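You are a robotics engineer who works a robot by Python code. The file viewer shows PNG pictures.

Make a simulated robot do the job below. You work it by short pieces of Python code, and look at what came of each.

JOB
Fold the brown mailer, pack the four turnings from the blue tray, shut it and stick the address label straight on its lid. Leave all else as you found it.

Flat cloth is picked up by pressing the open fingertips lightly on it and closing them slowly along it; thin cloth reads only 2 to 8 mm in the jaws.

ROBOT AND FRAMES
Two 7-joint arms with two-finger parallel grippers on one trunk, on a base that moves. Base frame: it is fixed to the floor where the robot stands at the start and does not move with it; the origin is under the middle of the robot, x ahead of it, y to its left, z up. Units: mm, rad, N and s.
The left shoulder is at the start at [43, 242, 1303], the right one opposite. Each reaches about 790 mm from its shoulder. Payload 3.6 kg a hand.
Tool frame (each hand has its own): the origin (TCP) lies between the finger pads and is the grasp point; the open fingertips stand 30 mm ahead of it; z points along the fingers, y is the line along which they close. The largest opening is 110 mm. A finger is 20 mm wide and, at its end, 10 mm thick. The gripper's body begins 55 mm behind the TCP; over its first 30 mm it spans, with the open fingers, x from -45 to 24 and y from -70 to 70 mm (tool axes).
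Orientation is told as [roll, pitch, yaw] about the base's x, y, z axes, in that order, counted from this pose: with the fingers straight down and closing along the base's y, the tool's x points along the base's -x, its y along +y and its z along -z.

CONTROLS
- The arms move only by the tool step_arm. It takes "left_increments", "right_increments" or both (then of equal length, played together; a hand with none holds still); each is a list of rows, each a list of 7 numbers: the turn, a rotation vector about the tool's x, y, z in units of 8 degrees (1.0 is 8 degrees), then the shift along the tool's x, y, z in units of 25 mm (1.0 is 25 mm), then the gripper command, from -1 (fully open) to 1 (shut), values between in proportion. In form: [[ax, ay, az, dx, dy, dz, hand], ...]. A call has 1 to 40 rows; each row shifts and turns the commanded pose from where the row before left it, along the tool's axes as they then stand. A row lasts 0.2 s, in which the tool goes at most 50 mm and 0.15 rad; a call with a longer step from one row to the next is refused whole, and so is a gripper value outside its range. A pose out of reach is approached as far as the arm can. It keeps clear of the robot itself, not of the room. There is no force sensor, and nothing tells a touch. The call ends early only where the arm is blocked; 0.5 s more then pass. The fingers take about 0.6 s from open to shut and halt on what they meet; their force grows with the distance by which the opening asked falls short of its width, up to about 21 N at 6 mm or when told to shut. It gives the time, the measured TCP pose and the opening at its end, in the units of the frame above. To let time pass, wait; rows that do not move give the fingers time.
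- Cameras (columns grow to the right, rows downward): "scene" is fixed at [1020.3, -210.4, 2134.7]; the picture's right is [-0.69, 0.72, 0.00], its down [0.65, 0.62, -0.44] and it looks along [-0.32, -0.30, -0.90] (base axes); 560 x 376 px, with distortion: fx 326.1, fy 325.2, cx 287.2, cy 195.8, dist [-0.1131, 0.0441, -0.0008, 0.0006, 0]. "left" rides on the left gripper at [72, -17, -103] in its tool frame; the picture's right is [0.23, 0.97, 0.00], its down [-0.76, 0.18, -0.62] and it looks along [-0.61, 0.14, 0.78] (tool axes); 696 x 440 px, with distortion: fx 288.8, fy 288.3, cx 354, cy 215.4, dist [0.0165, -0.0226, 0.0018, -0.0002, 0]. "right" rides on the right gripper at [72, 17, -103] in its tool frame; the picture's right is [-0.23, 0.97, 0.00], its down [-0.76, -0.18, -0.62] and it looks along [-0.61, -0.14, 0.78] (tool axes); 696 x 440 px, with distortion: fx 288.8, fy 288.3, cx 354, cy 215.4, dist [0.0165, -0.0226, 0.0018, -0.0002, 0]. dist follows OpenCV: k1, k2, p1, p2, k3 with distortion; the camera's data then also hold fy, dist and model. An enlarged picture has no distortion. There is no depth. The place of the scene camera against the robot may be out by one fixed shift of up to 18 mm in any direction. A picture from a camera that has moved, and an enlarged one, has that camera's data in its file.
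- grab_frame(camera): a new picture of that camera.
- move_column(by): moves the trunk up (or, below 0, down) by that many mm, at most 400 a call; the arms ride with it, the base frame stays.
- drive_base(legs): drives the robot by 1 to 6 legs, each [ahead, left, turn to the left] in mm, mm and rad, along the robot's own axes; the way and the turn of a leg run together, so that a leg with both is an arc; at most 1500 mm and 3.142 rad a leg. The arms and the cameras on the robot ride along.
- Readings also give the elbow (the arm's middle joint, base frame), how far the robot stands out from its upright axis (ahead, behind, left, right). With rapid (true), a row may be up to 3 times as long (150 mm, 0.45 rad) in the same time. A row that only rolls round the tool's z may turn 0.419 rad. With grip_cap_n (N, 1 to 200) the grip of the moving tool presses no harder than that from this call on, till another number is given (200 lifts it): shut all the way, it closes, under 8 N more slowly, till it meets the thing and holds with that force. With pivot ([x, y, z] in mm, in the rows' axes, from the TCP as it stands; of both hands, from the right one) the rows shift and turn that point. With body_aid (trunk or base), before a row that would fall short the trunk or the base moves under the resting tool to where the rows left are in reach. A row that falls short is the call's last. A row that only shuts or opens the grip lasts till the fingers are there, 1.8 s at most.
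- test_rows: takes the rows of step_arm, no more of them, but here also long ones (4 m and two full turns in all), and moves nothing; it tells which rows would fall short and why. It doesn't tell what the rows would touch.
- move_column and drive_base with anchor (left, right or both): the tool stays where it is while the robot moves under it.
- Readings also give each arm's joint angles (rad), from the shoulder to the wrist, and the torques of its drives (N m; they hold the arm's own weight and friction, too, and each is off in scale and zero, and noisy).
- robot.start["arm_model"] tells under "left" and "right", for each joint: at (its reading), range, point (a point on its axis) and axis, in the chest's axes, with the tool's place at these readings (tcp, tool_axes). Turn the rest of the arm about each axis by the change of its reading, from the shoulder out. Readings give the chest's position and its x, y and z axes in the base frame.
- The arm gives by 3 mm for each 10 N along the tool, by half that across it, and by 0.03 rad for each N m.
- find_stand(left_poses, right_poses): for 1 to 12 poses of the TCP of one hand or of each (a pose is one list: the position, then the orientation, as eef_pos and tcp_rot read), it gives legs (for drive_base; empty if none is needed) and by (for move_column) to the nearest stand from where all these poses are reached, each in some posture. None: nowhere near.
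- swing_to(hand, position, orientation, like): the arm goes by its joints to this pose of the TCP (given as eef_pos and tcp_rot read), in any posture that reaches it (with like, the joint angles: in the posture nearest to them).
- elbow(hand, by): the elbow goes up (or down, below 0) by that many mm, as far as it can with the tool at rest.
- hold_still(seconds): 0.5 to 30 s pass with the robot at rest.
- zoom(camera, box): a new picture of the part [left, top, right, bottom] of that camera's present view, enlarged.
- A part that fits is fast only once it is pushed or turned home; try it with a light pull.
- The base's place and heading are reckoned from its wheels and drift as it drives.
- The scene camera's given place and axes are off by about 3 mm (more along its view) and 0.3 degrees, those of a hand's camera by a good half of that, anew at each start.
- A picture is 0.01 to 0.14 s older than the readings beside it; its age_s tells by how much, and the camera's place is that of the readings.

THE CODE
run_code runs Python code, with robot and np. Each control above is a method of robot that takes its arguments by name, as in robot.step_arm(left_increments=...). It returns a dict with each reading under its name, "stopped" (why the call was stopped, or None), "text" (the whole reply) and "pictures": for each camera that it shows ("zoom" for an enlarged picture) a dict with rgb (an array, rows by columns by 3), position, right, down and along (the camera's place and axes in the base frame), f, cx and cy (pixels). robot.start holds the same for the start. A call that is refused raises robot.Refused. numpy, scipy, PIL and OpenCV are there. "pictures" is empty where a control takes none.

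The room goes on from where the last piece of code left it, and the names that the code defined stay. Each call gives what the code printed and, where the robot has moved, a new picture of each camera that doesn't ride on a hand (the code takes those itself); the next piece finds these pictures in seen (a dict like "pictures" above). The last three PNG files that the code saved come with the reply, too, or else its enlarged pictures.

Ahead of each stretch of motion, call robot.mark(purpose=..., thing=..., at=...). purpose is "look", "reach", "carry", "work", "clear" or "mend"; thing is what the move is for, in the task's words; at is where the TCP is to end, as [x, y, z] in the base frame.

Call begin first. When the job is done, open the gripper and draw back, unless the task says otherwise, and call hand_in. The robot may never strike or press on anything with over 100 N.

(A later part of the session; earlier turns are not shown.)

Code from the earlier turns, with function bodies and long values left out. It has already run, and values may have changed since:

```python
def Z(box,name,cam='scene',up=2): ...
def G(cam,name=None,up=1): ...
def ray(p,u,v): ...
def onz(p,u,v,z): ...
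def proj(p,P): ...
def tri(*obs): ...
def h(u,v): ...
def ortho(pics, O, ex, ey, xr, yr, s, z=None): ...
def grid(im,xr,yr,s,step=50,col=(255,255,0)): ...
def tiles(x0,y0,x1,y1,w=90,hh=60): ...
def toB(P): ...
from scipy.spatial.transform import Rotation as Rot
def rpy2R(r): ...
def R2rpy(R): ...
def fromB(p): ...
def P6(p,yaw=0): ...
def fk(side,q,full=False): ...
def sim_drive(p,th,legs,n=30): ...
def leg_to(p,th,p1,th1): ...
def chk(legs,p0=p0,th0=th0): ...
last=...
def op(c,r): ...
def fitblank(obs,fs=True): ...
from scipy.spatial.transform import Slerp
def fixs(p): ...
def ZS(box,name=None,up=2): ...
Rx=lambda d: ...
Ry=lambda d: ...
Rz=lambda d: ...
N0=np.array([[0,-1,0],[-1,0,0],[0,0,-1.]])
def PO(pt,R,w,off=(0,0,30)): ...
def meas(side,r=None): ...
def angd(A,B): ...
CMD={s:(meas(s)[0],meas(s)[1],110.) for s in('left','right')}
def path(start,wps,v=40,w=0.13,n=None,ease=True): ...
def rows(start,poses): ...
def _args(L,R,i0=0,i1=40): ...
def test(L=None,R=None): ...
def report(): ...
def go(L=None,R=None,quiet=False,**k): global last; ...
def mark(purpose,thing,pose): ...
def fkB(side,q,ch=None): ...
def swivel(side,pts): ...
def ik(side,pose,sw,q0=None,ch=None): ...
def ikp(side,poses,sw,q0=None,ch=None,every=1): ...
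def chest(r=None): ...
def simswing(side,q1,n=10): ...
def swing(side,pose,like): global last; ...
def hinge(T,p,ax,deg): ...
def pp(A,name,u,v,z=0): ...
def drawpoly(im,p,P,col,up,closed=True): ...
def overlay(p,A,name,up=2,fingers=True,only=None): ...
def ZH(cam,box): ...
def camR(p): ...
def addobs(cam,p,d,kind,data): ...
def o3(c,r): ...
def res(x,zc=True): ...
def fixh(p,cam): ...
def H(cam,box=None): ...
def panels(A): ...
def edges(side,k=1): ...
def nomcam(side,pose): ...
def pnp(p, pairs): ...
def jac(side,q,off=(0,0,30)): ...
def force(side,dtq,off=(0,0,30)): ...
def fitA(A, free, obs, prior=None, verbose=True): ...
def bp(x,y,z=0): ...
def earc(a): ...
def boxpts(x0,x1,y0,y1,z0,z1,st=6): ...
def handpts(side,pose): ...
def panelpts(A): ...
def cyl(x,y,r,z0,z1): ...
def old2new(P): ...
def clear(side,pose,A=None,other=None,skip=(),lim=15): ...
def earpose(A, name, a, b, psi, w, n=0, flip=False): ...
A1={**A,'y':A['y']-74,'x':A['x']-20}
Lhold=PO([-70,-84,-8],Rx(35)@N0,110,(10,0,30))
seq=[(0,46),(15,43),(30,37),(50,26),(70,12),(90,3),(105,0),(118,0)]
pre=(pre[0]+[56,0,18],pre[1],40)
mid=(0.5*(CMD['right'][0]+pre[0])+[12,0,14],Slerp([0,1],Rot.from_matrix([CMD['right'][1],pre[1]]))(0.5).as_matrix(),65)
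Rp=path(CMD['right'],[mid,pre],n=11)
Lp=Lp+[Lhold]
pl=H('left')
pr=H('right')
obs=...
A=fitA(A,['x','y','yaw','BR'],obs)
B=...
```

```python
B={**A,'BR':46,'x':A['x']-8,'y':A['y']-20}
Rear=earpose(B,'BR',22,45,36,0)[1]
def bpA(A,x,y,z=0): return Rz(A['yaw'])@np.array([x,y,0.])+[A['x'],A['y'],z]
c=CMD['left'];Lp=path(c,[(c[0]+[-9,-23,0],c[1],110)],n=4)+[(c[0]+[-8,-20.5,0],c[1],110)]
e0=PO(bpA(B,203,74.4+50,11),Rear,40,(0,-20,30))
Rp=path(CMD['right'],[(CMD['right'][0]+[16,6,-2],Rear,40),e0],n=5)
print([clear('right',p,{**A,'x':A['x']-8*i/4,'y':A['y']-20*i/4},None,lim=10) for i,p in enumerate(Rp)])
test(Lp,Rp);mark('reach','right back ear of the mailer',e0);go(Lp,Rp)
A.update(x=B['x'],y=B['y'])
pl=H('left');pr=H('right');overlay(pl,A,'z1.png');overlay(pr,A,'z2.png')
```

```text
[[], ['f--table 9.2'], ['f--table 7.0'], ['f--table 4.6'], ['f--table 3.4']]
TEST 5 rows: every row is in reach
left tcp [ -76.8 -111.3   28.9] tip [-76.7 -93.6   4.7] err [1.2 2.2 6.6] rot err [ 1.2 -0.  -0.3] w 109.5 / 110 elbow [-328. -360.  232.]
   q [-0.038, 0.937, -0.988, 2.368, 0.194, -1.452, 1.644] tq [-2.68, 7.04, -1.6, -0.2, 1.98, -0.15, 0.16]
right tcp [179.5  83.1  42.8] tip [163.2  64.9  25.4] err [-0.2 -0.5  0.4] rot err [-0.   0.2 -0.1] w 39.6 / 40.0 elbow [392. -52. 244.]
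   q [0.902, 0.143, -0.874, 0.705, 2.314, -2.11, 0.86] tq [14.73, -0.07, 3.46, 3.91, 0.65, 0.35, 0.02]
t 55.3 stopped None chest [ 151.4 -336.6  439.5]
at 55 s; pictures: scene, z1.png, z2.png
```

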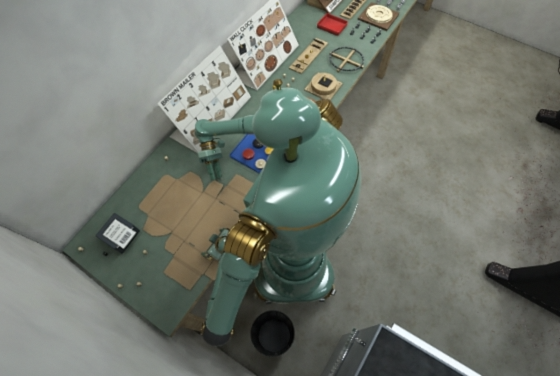

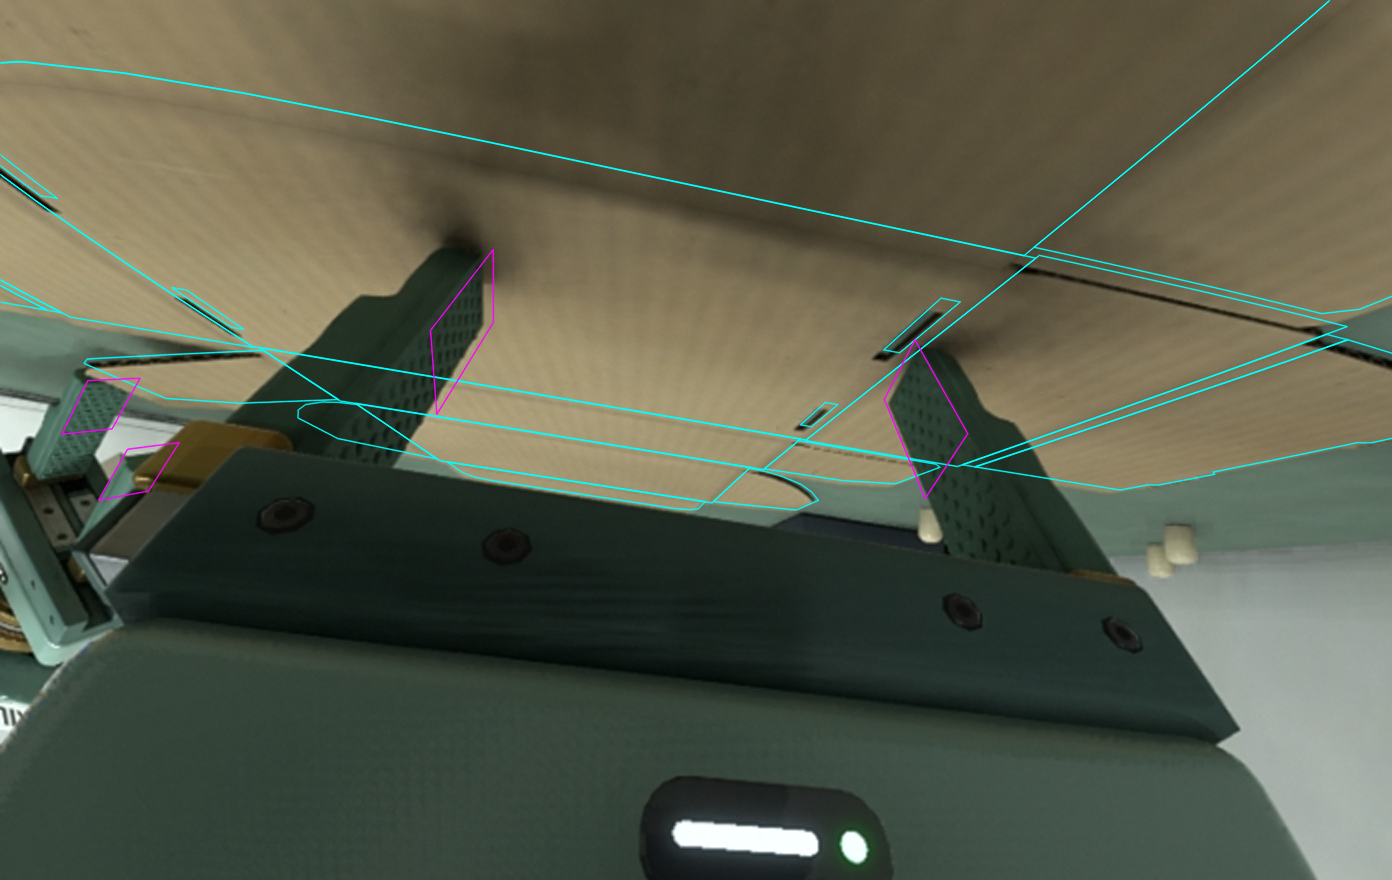

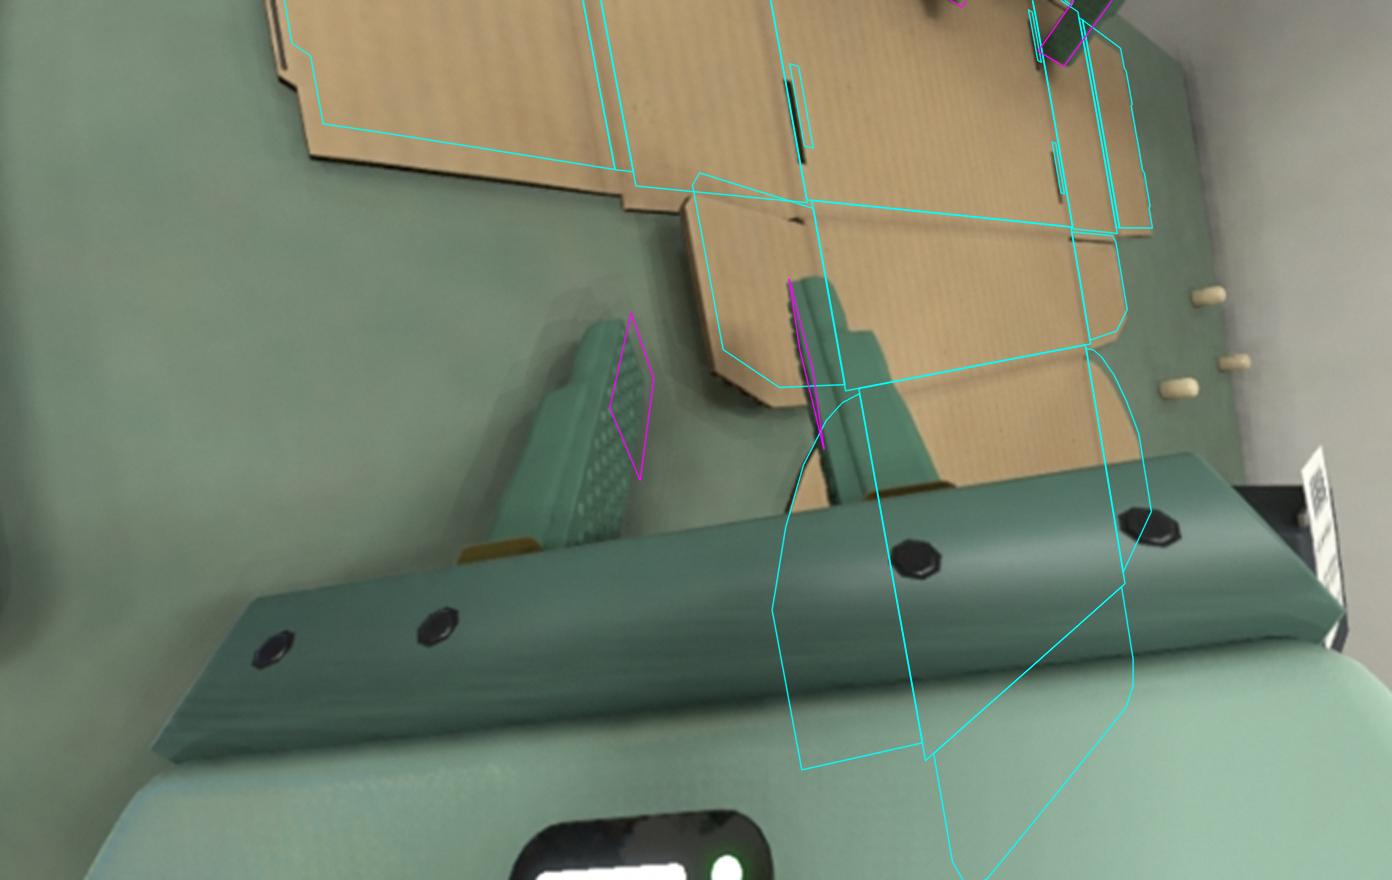

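```python
def H(cam,box=None,free=None):
    p=dict(ZH(cam,box) if box else G(cam));m=meas(cam);c=CMD[cam]
    if free is None: free=np.linalg.norm(m[0]-c[0])<2.2
    a=toB(p['position']);b=nomcam(cam,m);cc=nomcam(cam,c)
    p['position']=fromB((a+b+cc)/3 if free else (a+b)/2)
    return fixh(p,cam)
pl=H('left');pr=H('right')
obs=[(pr,h(310,154),'IR',(260.5,67.7)),(pr,h(625,208),'SR',(185.8,74.8)),(pr,h(789,80),'floor',(108.3,24)),(pr,h(803,164),'floor',(108.3,54)),(pr,h(1151,236),'IL',(-260.5,67.7)),
 (pr,h(684,208),'BR',(180.7,80.8)),(pr,h(716,369),'BR',(180.7,126.3)),(pr,h(773,406),'BR',(156,139)),
 (pl,h(936,313),'floor',(-108.3,-54)),(pl,h(881,359),'floor',(-108.3,-24)),(pl,h(181,298),'floor',(108.3,24)),(pl,h(240,335),'floor',(108.3,54))]
A=fitA(A,['x','y','yaw','BR'],obs)
B={**A,'BR':46};pin=earpose(B,'BR',22,45,36,0);Rear=pin[1]
C3=pin[0]+Rear@[0,-2.0,30];print('C3',C3,bpA(A,129,119.4,14))
wp=[PO(bpA(A,176,74.4+49,10.5),Rear,32,(0,-16,30)),PO(bpA(A,155,74.4+47,19),Rear,20,(0,-10,30)),PO(C3,Rear,8,(0,-4,30))]
Rp=path(CMD['right'],wp,v=14)+[(pin[0],pin[1],0),(pin[0],pin[1],0)]
for p in Rp: print(np.round(p[0]),round(p[2]),clear('right',p,A,None,lim=8))
test(None,Rp)
```

```text
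{'x': -18.6, 'y': -59.5, 'yaw': 2.0, 'BR': 13.0} res [-0.4 -0.9  0.5 -1.3 -0.5  1.  -0.4 -0.   0.5 -0.5 -0.4  0.8 -0.1 -0.   0.5 -0.1 -0.3  0.2  0.2  0.8 -0.3 -0.1  0.5  0.1  1.6  0.5 -0.7  1.5  0.5 -0.3 -0.5  0.  -1.   0.1 -0.2 -0.6]
C3 [106.71308713  64.41826279  12.78598281] [106.10072628  64.39645652  14.        ]
[174.  86.  41.] 38 ['f--table 2.4']
[163.  88.  39.] 34 ['f--table 2.4', 'f--BR 3']
[152.  87.  40.] 28 ['f--table 5.7', 'f--BR -0']
[141.  85.  43.] 20 ['f--BR -0']
[130.  84.  41.] 14 ['f--BR 1']
[123.  83.  36.] 10 ['f--table 7.3', 'f--BR 0']
[120.  83.  33.] 8 ['f--table 5.2', 'f--BR 0']
[121.  83.  32.] 0 ['f+-BR 8', 'f--table 6.6', 'f--BR 1']
[121.  83.  32.] 0 ['f+-BR 8', 'f--table 6.6', 'f--BR 1']
TEST 9 rows: every row is in reach
at 55 s; pictures: scene
```

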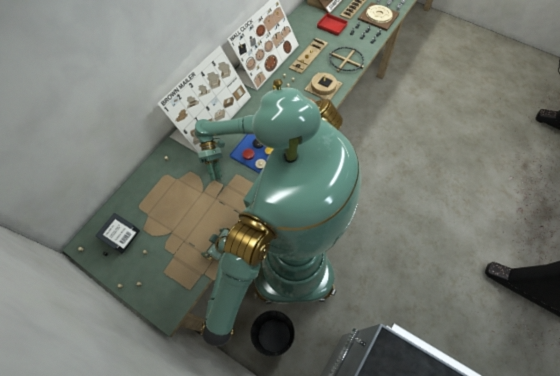

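```python
mark('reach','right back ear of the mailer',pin);go(R=Rp)
A['BR']=46
pl=H('left');pr=H('right');overlay(pl,A,'z1.png');overlay(pr,A,'z2.png')
```

```text
left tcp [ -78.9 -113.7   29.4] tip [-78.8 -96.1   5.1] err [-0.9 -0.2  7.1] rot err [ 0.9  0.  -0.1] w 109.5 / 110 elbow [-328. -360.  232.]
   q [-0.04, 0.939, -0.986, 2.37, 0.199, -1.457, 1.648] tq [-1.73, 5.22, -1.47, 0.61, 1.68, 0.42, 0.03]
right tcp [122.6  83.7  36.3] tip [106.4  65.4  18.9] err [1.1 1.1 4.7] rot err [-0.   0.1  0.2] w 2.4 / 0 elbow [322. -44. 271.]
   q [1.004, -0.084, -0.874, 0.346, 2.213, -2.028, 0.693] tq [11.83, -4.56, 1.74, 3.5, 0.41, 0.78, 0.02]
t 57.1 stopped None chest [ 151.4 -339.4  439.9]
at 57 s; pictures: scene, z1.png, z2.png
```

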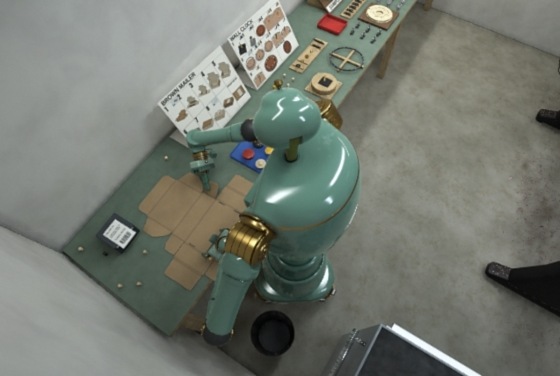

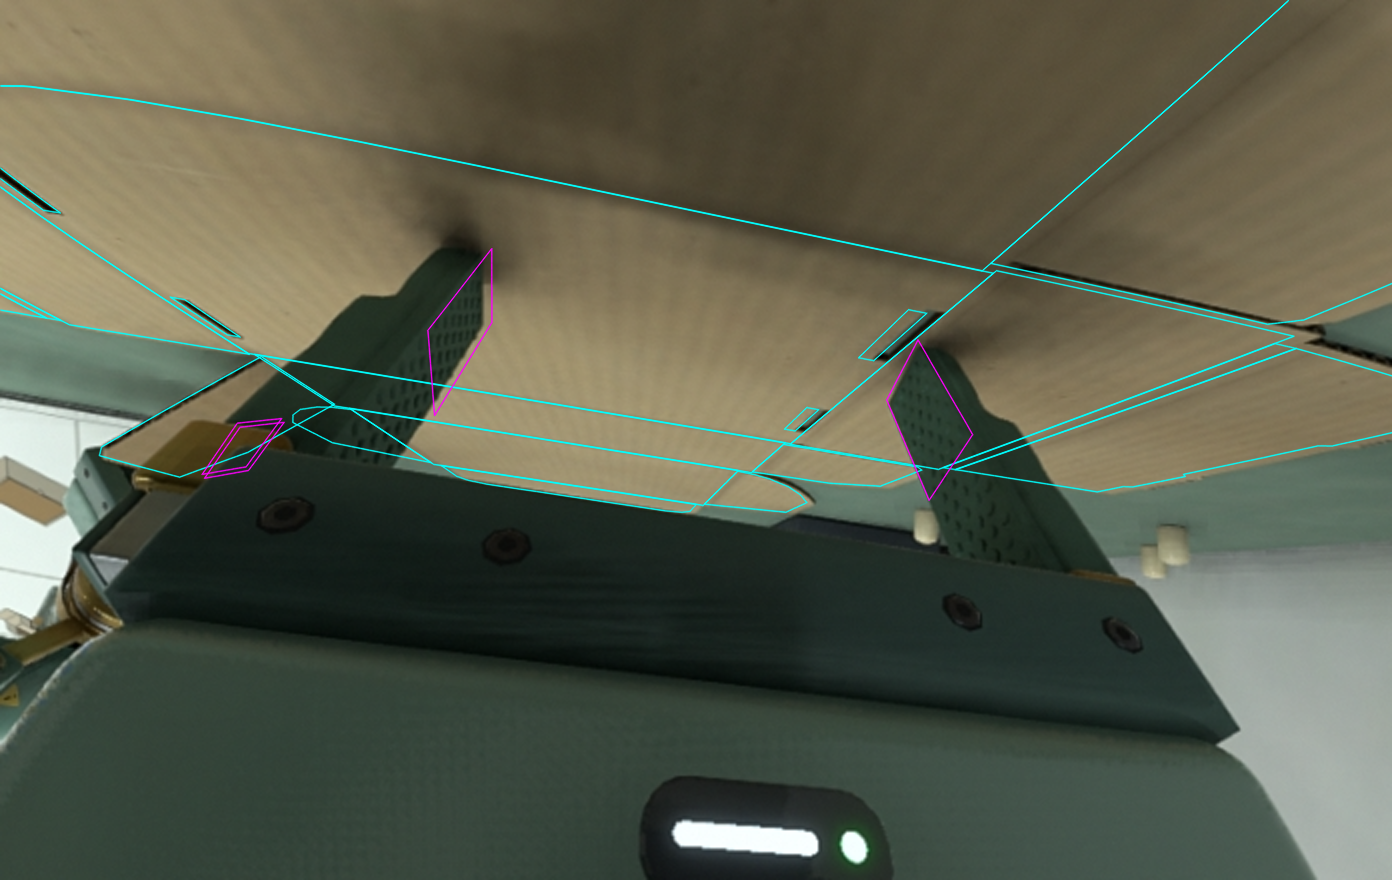

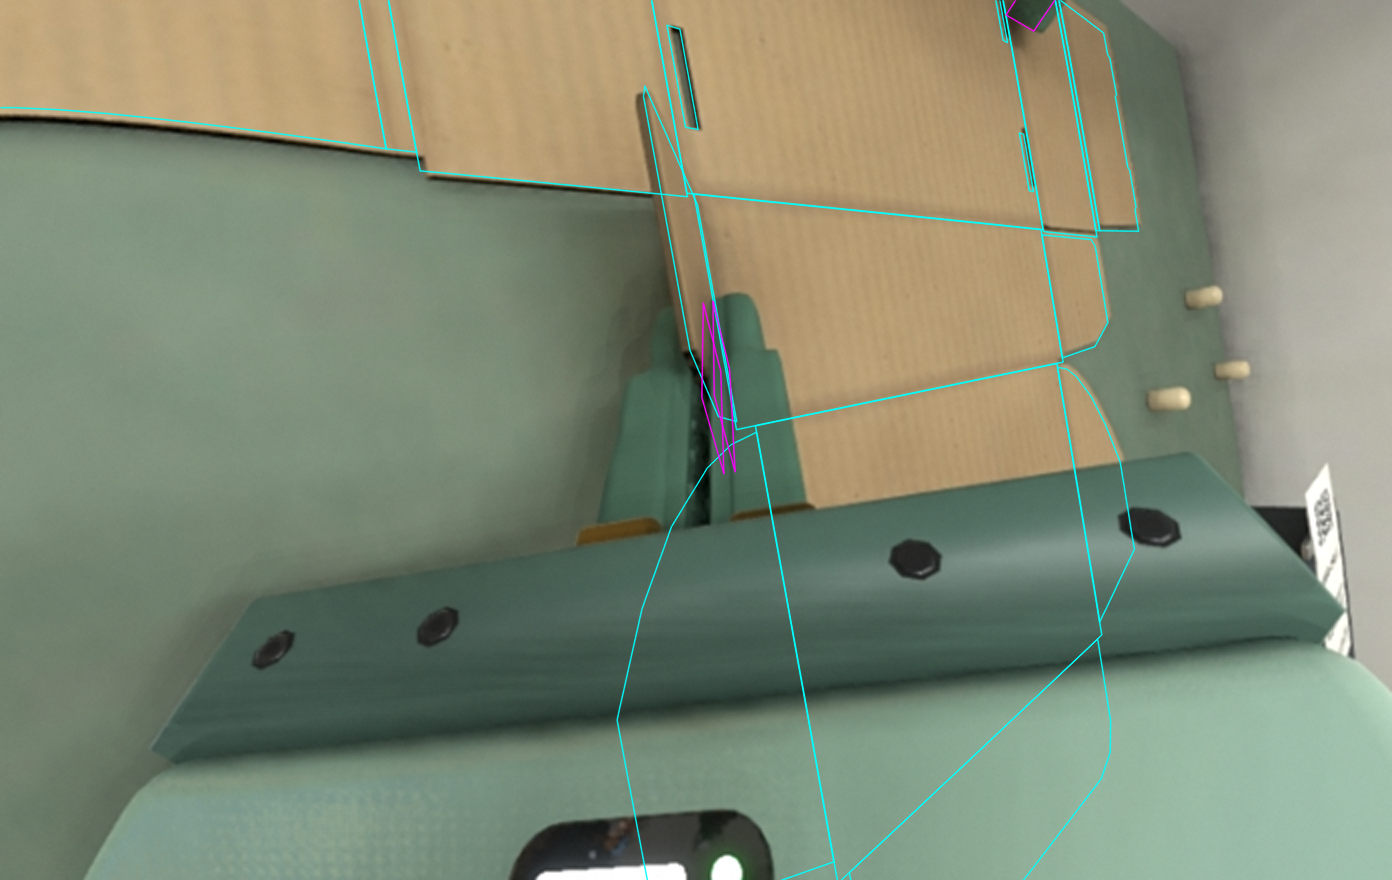

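```python
obs=[(pr,h(427,175),'SR',(185.8,74.8)),(pr,h(676,26),'floor',(108.3,24)),(pr,h(693,131),'floor',(108.3,54)),(pr,h(1139,229),'IL',(-260.5,67.7)),
 (pl,h(936,313),'floor',(-108.3,-54)),(pl,h(881,359),'floor',(-108.3,-24)),(pl,h(181,298),'floor',(108.3,24)),(pl,h(240,335),'floor',(108.3,54))]
A=fitA(A,['x','y','yaw'],obs)
T=panels(A)['BR'][0];m=meas('right');tip=m[0]+m[1]@[0,0,30];loc=np.linalg.inv(T)@np.r_[tip,1];print('a,b,n',loc[0]-112.9,loc[1]-74.4,loc[2]+1.25)
print(force('right',np.array(last['right_joint torques'])-[15.5,-1.5,3.3,3.9,0.65,0.35,0]))
```

```text
{'x': -20.9, 'y': -60.5, 'yaw': 2.2} res [-1.  -1.   0.7 -0.9  0.3  0.5 -1.  -0.7  1.3 -0.  -0.1  0.1  1.6  0.6 -0.6  1.5  0.7 -0.1 -0.5  0.3 -0.1  0.2  0.   0.4]
a,b,n 28.063501774832872 46.58102957227081 0.5080916563097446
[-6.1 -2.8 -8.1]
at 57 s; pictures: none, as the robot has not moved
```

```python
A.update(x=-20.0,y=-60.0,yaw=2.1)
gam=lambda be:float(np.interp(be,[0,15,30,50,70,90,105,130],[46,43,37,26,12,3,0,0]))
def bw(be,w=0): return earpose({**A,'B':be,'BR':gam(be)},'BR',27.5,46.3,36,w,n=0)
Rp=[bw(be) for be in(2,7,13,19,25,31,37,43,48,52,55)]
test(None,Rp);mark('work','fold the back wall of the mailer',Rp[-1]);go(R=Rp)
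A.update(B=55,BR=gam(55))
pl=H('left');pr=H('right');overlay(pl,A,'z1.png');overlay(pr,A,'z2.png');overlay(ZS([130,150,260,290]),A,'z3.png')
```

```text
TEST 11 rows: every row is in reach
left tcp [ -78.6 -114.1   29.7] tip [-78.4 -96.5   5.4] err [-0.6 -0.6  7.4] rot err [ 0.8 -0.1 -0.6] w 109.5 / 110 elbow [-327. -364.  234.]
   q [-0.038, 0.942, -0.988, 2.372, 0.201, -1.456, 1.642] tq [-2.04, 5.75, -0.63, -0.11, 1.42, 0.23, 0.27]
right tcp [137.5  41.2  61.8] tip [115.1  38.   42.1] err [ 0.4  0.6 -0.3] rot err [-0.3  0.2 -0.6] w 2.5 / 0.0 elbow [ 467. -157.  168.]
   q [0.45, 0.347, -0.698, 1.637, 1.639, -1.449, 0.178] tq [11.23, 1.21, 4.65, 5.87, 0.36, 0.3, -0.38]
t 59.7 stopped None chest [ 151.6 -338.4  438.8]
at 60 s; pictures: scene, z1.png, z2.png, z3.png
```

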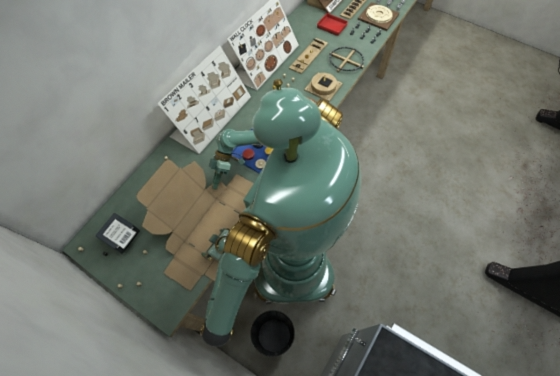

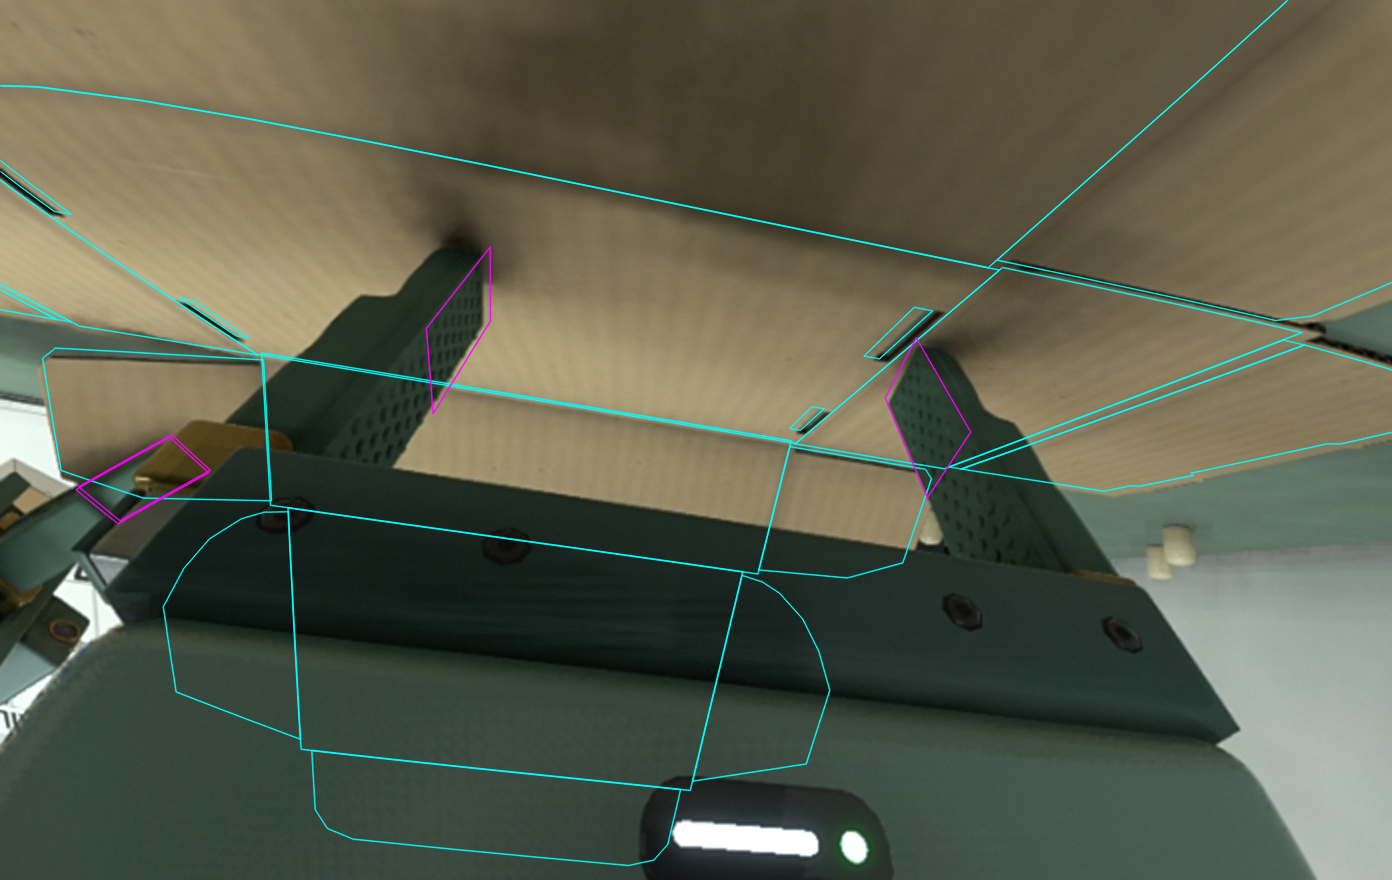

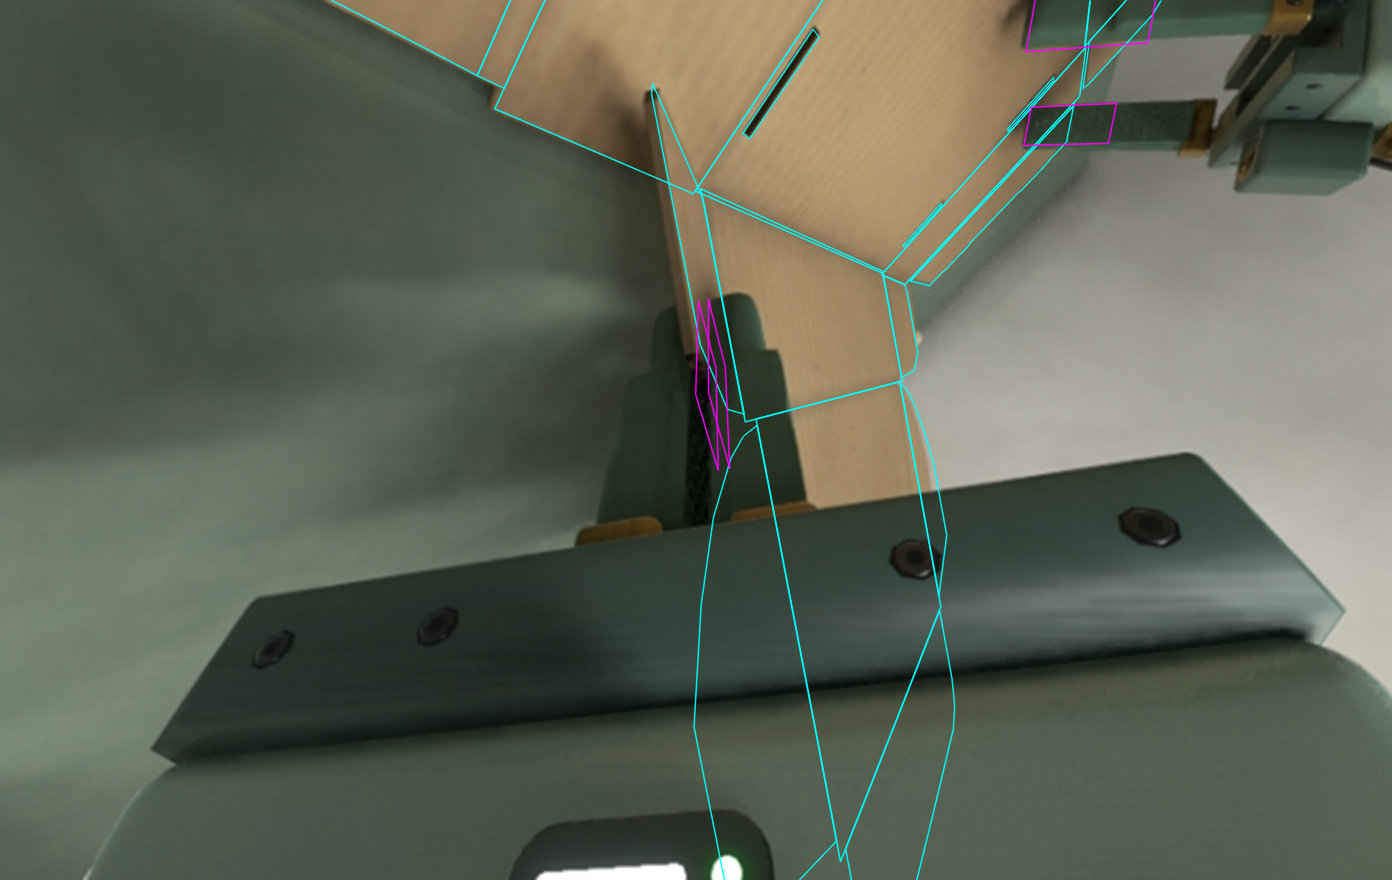

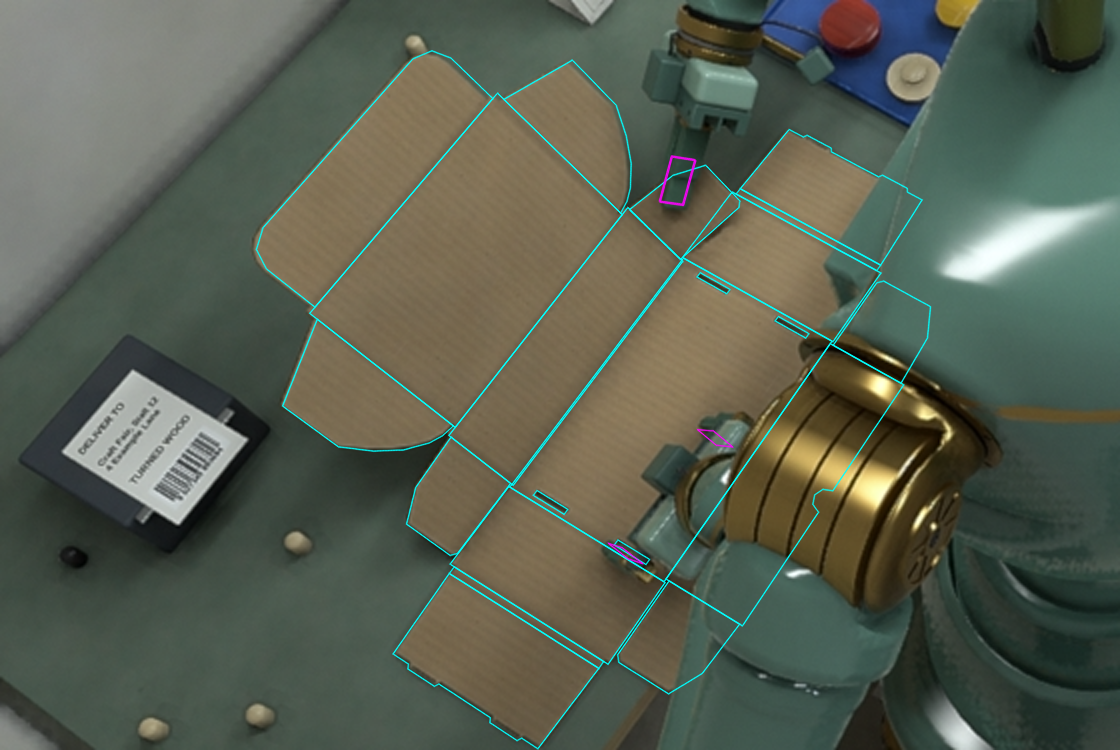

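```python
Rp=[bw(be) for be in(59,65,71,77,83,89,95,101,106,110,113)]
print(clear('left',Lhold if 0 else CMD['left'],{**A,'B':116,'BR':0},None,skip=('floor','SL'),lim=30),clear('right',Rp[-1],{**A,'B':113,'BR':0},CMD['left'],skip=('BR',),lim=20))
test(None,Rp);mark('work','fold the back wall of the mailer',Rp[-1]);go(R=Rp)
A.update(B=113,BR=0);overlay(ZS([130,150,260,290]),A,'z1.png')
def fork(be,ga,w,psi=36,a=27.5,b=46.3,name='BR'): return earpose({**A,name[0]:be,name:ga},name,a,b,psi,w)
Rp=[bw(109),bw(103),fork(97,4,8),fork(92,10,22),fork(90,14,34),fork(90,15,36)]
go(R=Rp)
A.update(B=90,BR=20)
pl=H('left');pr=H('right');zs=ZS([130,150,260,290]);overlay(pr,A,'z2.png');overlay(zs,A,'z3.png')
```

```text
['f+-table -4.4', 'f+-F 23', 'f+-FL 25', 'f--table -4.4', 'f--F 19'] ['cam-turn 17']
TEST 11 rows: every row is in reach
left tcp [ -78.7 -113.9   29.6] tip [-78.6 -96.2   5.3] err [-0.7 -0.3  7.3] rot err [ 0.9  0.  -0.4] w 109.5 / 110 elbow [-327. -364.  234.]
   q [-0.04, 0.941, -0.988, 2.372, 0.199, -1.456, 1.644] tq [-2.22, 5.86, -0.9, 0.3, 1.53, 0.18, 0.29]
right tcp [143.6  -4.   56.7] tip [119.1   1.8  40.5] err [ 0.9  0.6 -0.5] rot err [-0.3  0.1  0.2] w 2.3 / 0.0 elbow [ 486. -258.  144.]
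   q [0.089, 0.382, -0.595, 1.929, 1.244, -1.061, -0.948] tq [6.98, -0.6, 2.01, 7.65, 0.82, 0.91, -0.18]
t 62.3 stopped None chest [ 152.  -338.   438.8]
left tcp [ -78.6 -114.    29.4] tip [-78.5 -96.4   5.1] err [-0.6 -0.5  7.1] rot err [ 0.9 -0.  -0.4] w 109.5 / 110 elbow [-329. -360.  236.]
   q [-0.04, 0.939, -0.988, 2.372, 0.199, -1.457, 1.646] tq [-1.82, 6.16, -1.06, 0.09, 1.49, 0.24, 0.24]
right tcp [139.5   6.5  61.7] tip [115.8  11.9  44.1] err [-1.1 -0.4 -0.6] rot err [-0.   0.2 -0. ] w 39.2 / 36.0 elbow [ 472. -251.  142.]
   q [0.122, 0.325, -0.56, 1.918, 1.237, -1.208, -0.401] tq [5.77, 0.25, 2.61, 5.99, 0.66, 0.72, -0.09]
t 64.4 stopped None chest [ 151.7 -338.4  438.7]
at 64 s; pictures: scene, z1.png, z2.png, z3.png
```

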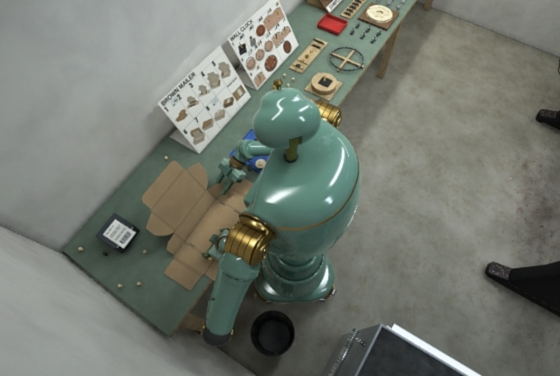

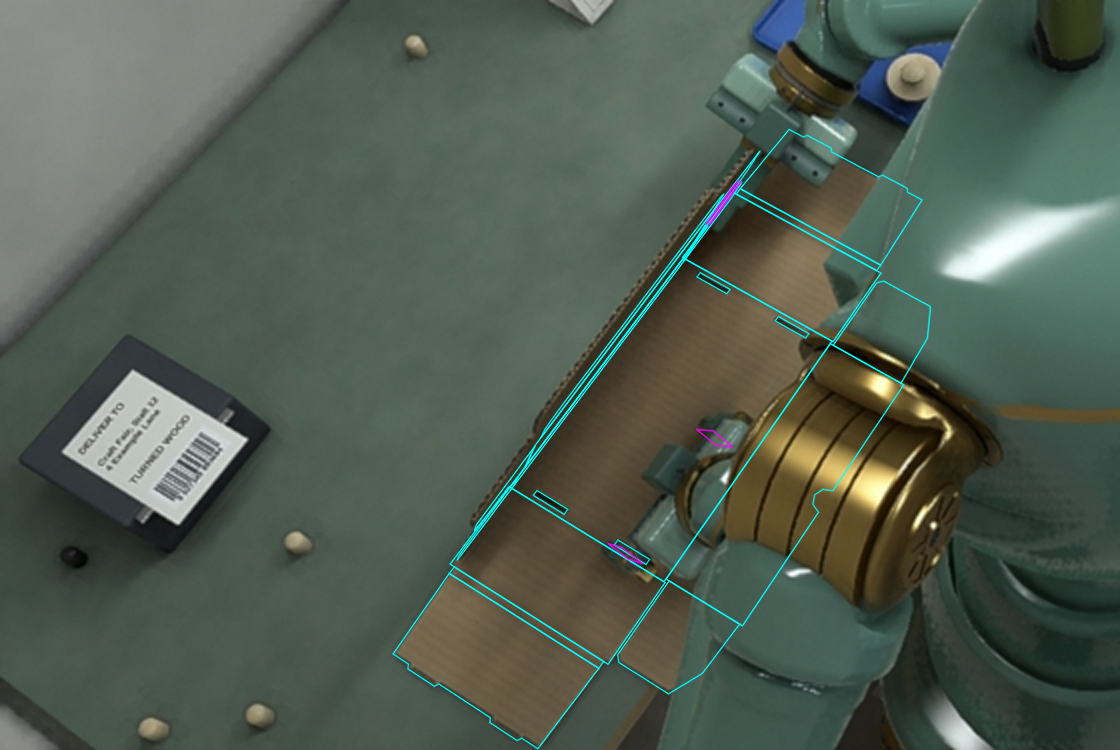

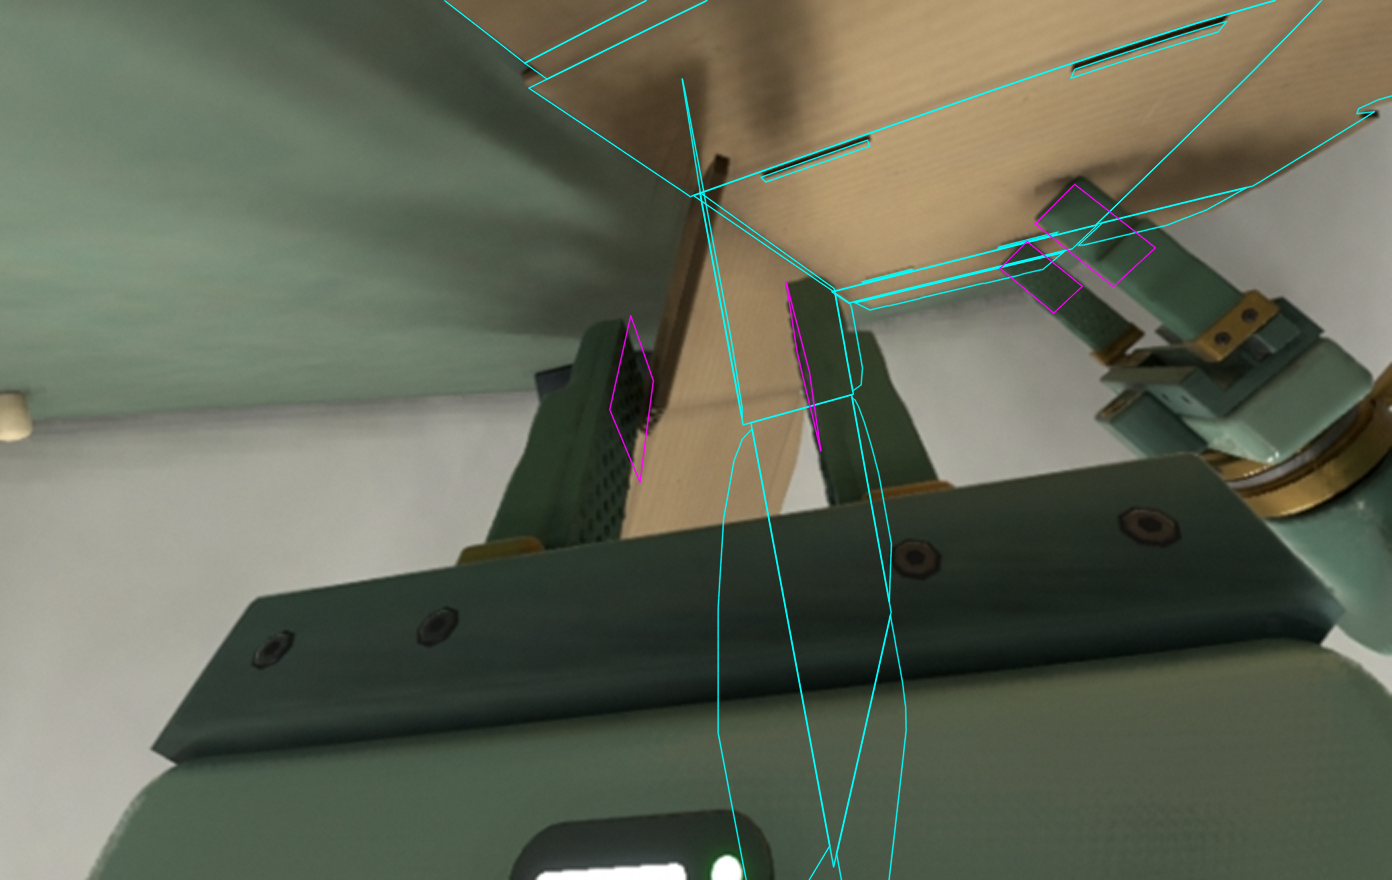

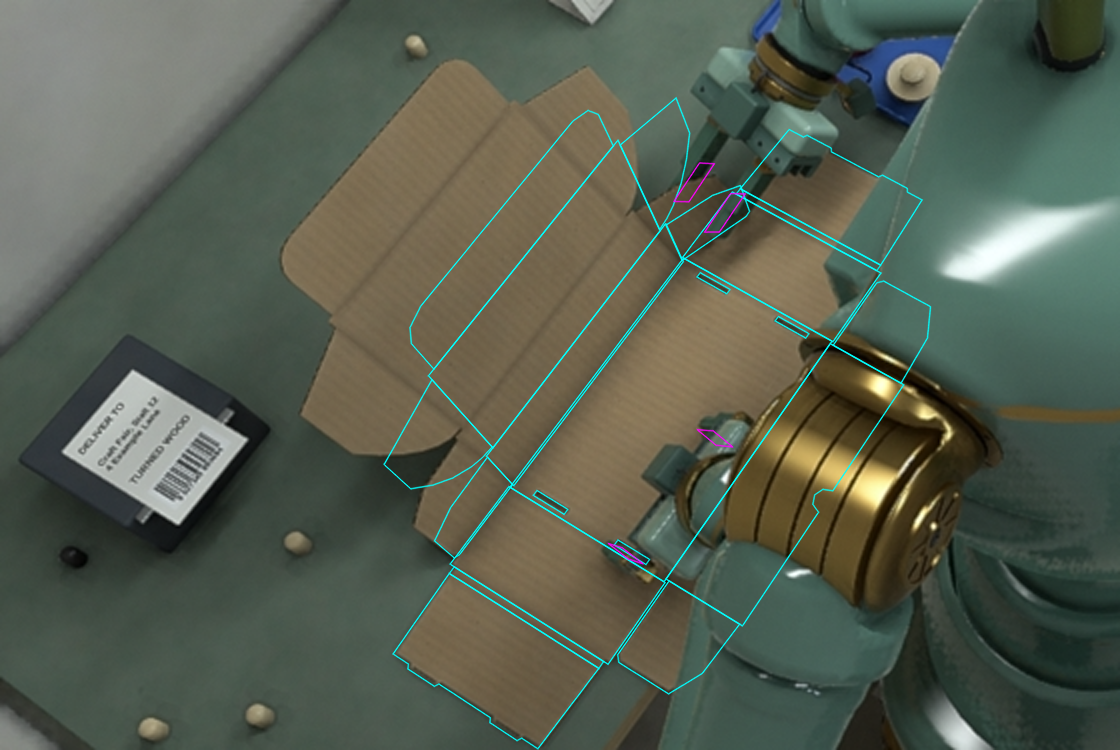

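```python
obs=[(zs,h(513,101),'Lid',(104.5,288)),(zs,h(330,322),'Lid',(-104.5,288)),(zs,h(587,66),'LR',(165,259.5)),(zs,h(299,413),'LL',(-165,259.5)),(zs,h(353,454),'LL',(-165,207.5)),(zs,h(459,431),'B',(-104.5,145)),(zs,h(633,213),'B',(104.5,145)),
     (pr,h(721,156),'BR',(176.5,76.7,-1.25)),(pr,h(655,408),'BR',(180.7,126.3,-1.25)),(zs,h(414,522),'BL',(-180.7,126.3))]
A=fitA(A,['B','Lid','BR','BL'],obs);overlay(zs,A,'z1.png');overlay(pr,A,'z2.png')
m=meas('right');T=panels(A)['BR'][0]
for k in(-1,1):
  for xx in(-10,10):
    for zz in(30,0):
        loc=np.linalg.inv(T)@np.r_[m[0]+m[1]@[xx,k*m[2]/2,zz],1];print(k,xx,zz,np.round([loc[0]-112.9,loc[1]-74.4,loc[2]+1.25],1))
```

```text
{'B': 64.0, 'Lid': -2.2, 'BR': 28.4, 'BL': -0.6} res [ 4.3 -0.5  1.  -0.2  1.6  1.   3.3 -0.4  1.  -0.7  0.3  0.1 -0.4  1.9  1.   1.9 -0.8 -0.2 -3.4  1.3 -0.3  0.6  0.4 -1.2 -0.5 -1.2 -0.4 -3.7 -0.3 -0.3]
-1 -10 30 [27.5 54.1 -1.3]
-1 -10 0 [54.5 67.1 -0.8]
-1 10 30 [ 35.4  38.2 -10.5]
-1 10 0 [ 62.4  51.2 -10. ]
1 -10 30 [34.8 37.6 33.5]
1 -10 0 [61.8 50.6 34. ]
1 10 30 [42.6 21.7 24.2]
1 10 0 [69.7 34.7 24.8]
at 64 s; pictures: z1.png, z2.png
```

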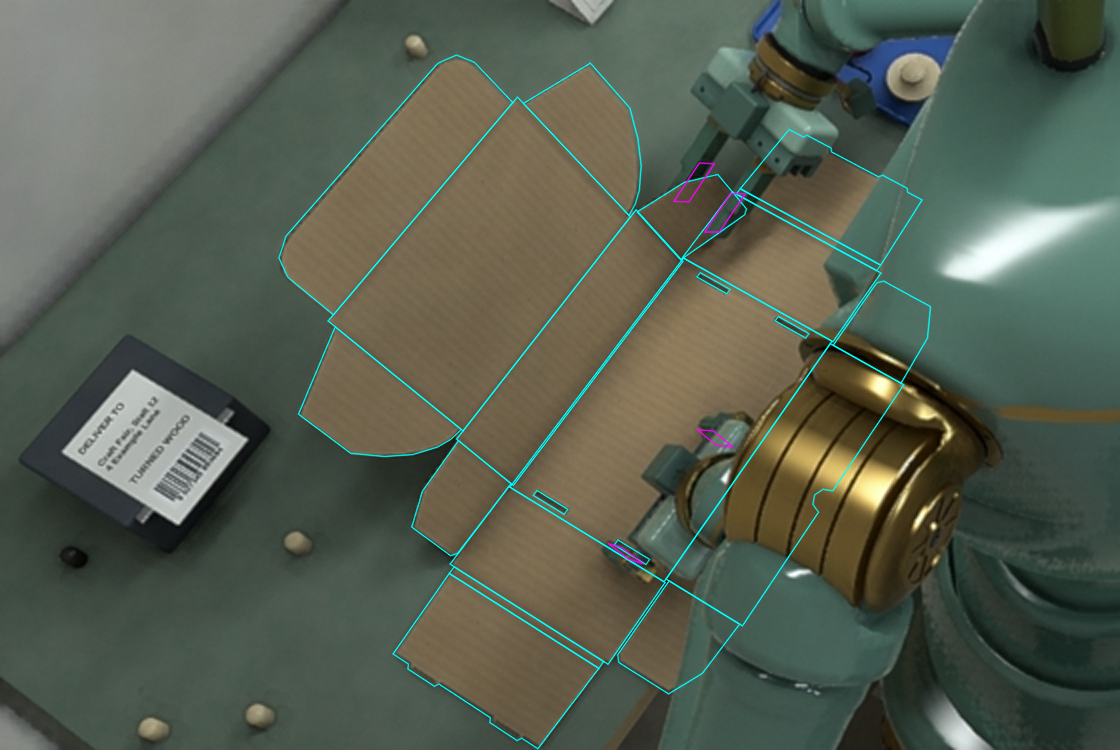

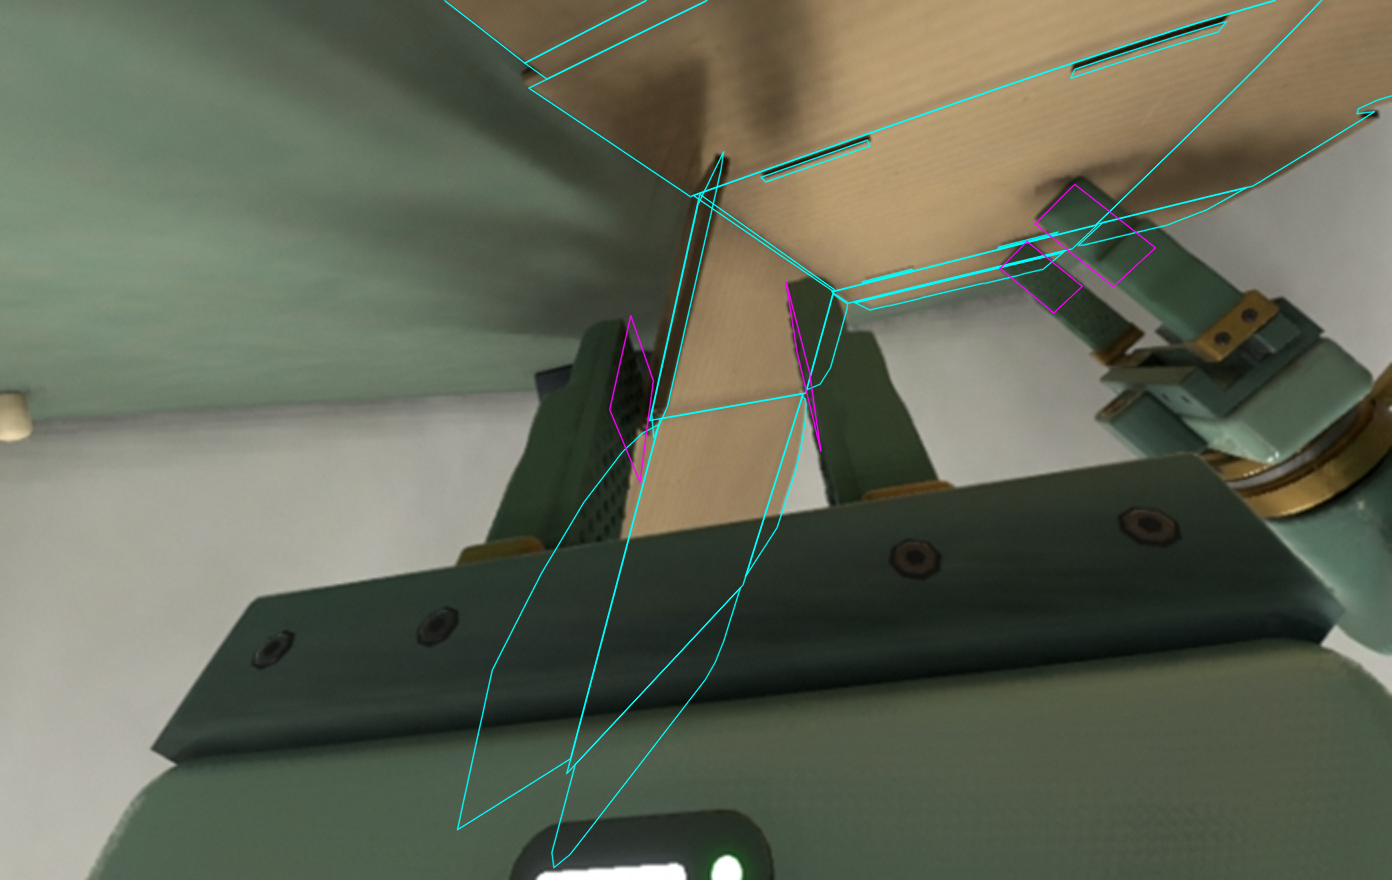

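```python
_hp=handpts
def handpts(side,pose):
    d=_hp(side,pose);sg=-1 if side=='left' else 1
    c=np.vstack([boxpts(66,92,17*sg-16,17*sg+16,-124,-94),boxpts(28,70,17*sg-7,17*sg+7,-150,-125)])
    d['cam']=pose[0]+c@pose[1].T;return d
cL=CMD['left'];edgeL=cL[0]+cL[1]@[10,0,30];print(edgeL)
Lh2=PO(edgeL+[0,0,-2],Rx(53)@N0,110,(10,0,30))
for psi,a_,b_ in[(48,30,38),(52,34,36),(50,32,40)]:
    print(psi,a_,b_)
    for be in(90,120,141):
        B={**A,'B':be,'BR':0,'Lid':3 if be>100 else 0};p=earpose(B,'BR',a_,b_,psi,2.5)
        print(be,clear('right',p,B,Lh2,skip=('f+:BR','f-:BR'),lim=20),'L',clear('left',Lh2,B,skip=('floor','SL'),lim=30))
ikp('right',[earpose({**A,'B':be,'BR':0},'BR',32,40,50,2.5) for be in(90,115,141)],25);ikp('left',[Lh2],50)
```

```text
[ -78.  -104.5   -8. ]
48 30 38
90 ['body-LR 7'] L ['f+-table -6.4', 'f+-F 13', 'f+-FL 14', 'f--table -6.4', 'f--F 10']
120 ['body-LR 7'] L ['f+-table -6.4', 'f+-F 13', 'f+-FL 14', 'f--table -6.4', 'f--F 10']
141 ['f+-table 12.9', 'f+-SR 10', 'f--SR 20', 'body-table 10.4', 'body-TR 18', 'body-IR 7', 'body-LR 7', 'cam-table 19.5', 'cam-tray 18', 'cam-turn 17'] L ['f+-table -6.4', 'f+-F 13', 'f+-FL 14', 'f--table -6.4', 'f--F 10', 'body-Lid 17', 'body-Tuck 17', 'body-LL 29', 'wrist-Tuck 17']
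52 34 36
90 ['body-LR 3'] L ['f+-table -6.4', 'f+-F 13', 'f+-FL 14', 'f--table -6.4', 'f--F 10']
120 ['f+-SR 19', 'body-LR 4'] L ['f+-table -6.4', 'f+-F 13', 'f+-FL 14', 'f--table -6.4', 'f--F 10']
141 ['f+-table 12.0', 'f+-SR 9', 'f--SR 19', 'body-table 12.4', 'body-TR 19', 'body-IR 9', 'body-LR 4'] L ['f+-table -6.4', 'f+-F 13', 'f+-FL 14', 'f--table -6.4', 'f--F 10', 'body-Lid 17', 'body-Tuck 17', 'body-LL 29', 'wrist-Tuck 17']
50 32 40
90 ['body-LR 5'] L ['f+-table -6.4', 'f+-F 13', 'f+-FL 14', 'f--table -6.4', 'f--F 10']
120 ['body-LR 6'] L ['f+-table -6.4', 'f+-F 13', 'f+-FL 14', 'f--table -6.4', 'f--F 10']
141 ['f+-table 14.3', 'f+-SR 11', 'body-table 13.3', 'body-IR 10', 'body-LR 6'] L ['f+-table -6.4', 'f+-F 13', 'f+-FL 14', 'f--table -6.4', 'f--F 10', 'body-Lid 17', 'body-Tuck 17', 'body-LL 29', 'wrist-Tuck 17']
0 [ 0.33  0.26 -0.6   1.8   1.4  -1.67 -0.33] err 0.0 sw 25 elbow [ 447. -191.  149.]
1 [ 0.12  0.36 -0.69  2.03  0.88 -1.24 -0.58] err 0.0 sw 25 elbow [ 480. -253.  141.]
2 [-0.02  0.47 -0.87  2.02  0.13 -0.65 -0.62] err 0.0 sw 25 elbow [ 512. -294.  149.]
0 [-0.32  0.86 -0.88  2.24 -0.47 -1.16  1.75] err 0.0 sw 50 elbow [-308. -421.  227.]
at 64 s; pictures: none, as the robot has not moved
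```

```python
Lh2=PO(edgeL+[0,0,-2.5],Rx(55)@N0,110,(10,0,30))
Lp=path(CMD['left'],[PO(edgeL+[0,0,-1.2],Rx(45)@N0,110,(10,0,30)),Lh2],n=6)
g1=fork(74,16,7,50,33,40)
Rp=path(CMD['right'],[g1],n=6)
for p in Rp: print(clear('right',p,{**A,'B':68,'BR':22},None,skip=('f+:BR','f-:BR'),lim=8),end=' ')
test(Lp,Rp);mark('work','fold the back wall of the mailer',g1);go(Lp,Rp)
A.update(B=72,BR=18)
pl=H('left');pr=H('right');zs=ZS([130,150,260,290]);overlay(pl,A,'z1.png');overlay(pr,A,'z2.png');overlay(zs,A,'z3.png')
```

```text
[] [] [] [] [] [] TEST 6 rows: every row is in reach
left tcp [ -77.2 -122.6   23.9] tip [-77.1 -97.6   7.4] err [0.8 0.7 9. ] rot err [ 1.6 -0.  -0.3] w 109.9 / 110.0 elbow [-319. -399.  233.]
   q [-0.208, 0.923, -1.047, 2.234, -0.546, -1.244, 1.918] tq [-4.91, 6.33, -3.01, -2.39, 3.04, 1.04, 0.01]
right tcp [140.5  23.4  62.9] tip [122.   21.3  39.4] err [ 0.3 -0.5  0. ] rot err [-0.3  0.1  0.1] w 7.0 / 7.0 elbow [ 460. -167.  164.]
   q [0.422, 0.314, -0.696, 1.768, 1.468, -1.644, 0.112] tq [9.28, -1.16, 3.61, 5.18, 0.75, 0.44, -0.07]
t 66.7 stopped None chest [ 152.1 -338.4  438.8]
at 67 s; pictures: scene, z1.png, z2.png, z3.png
```

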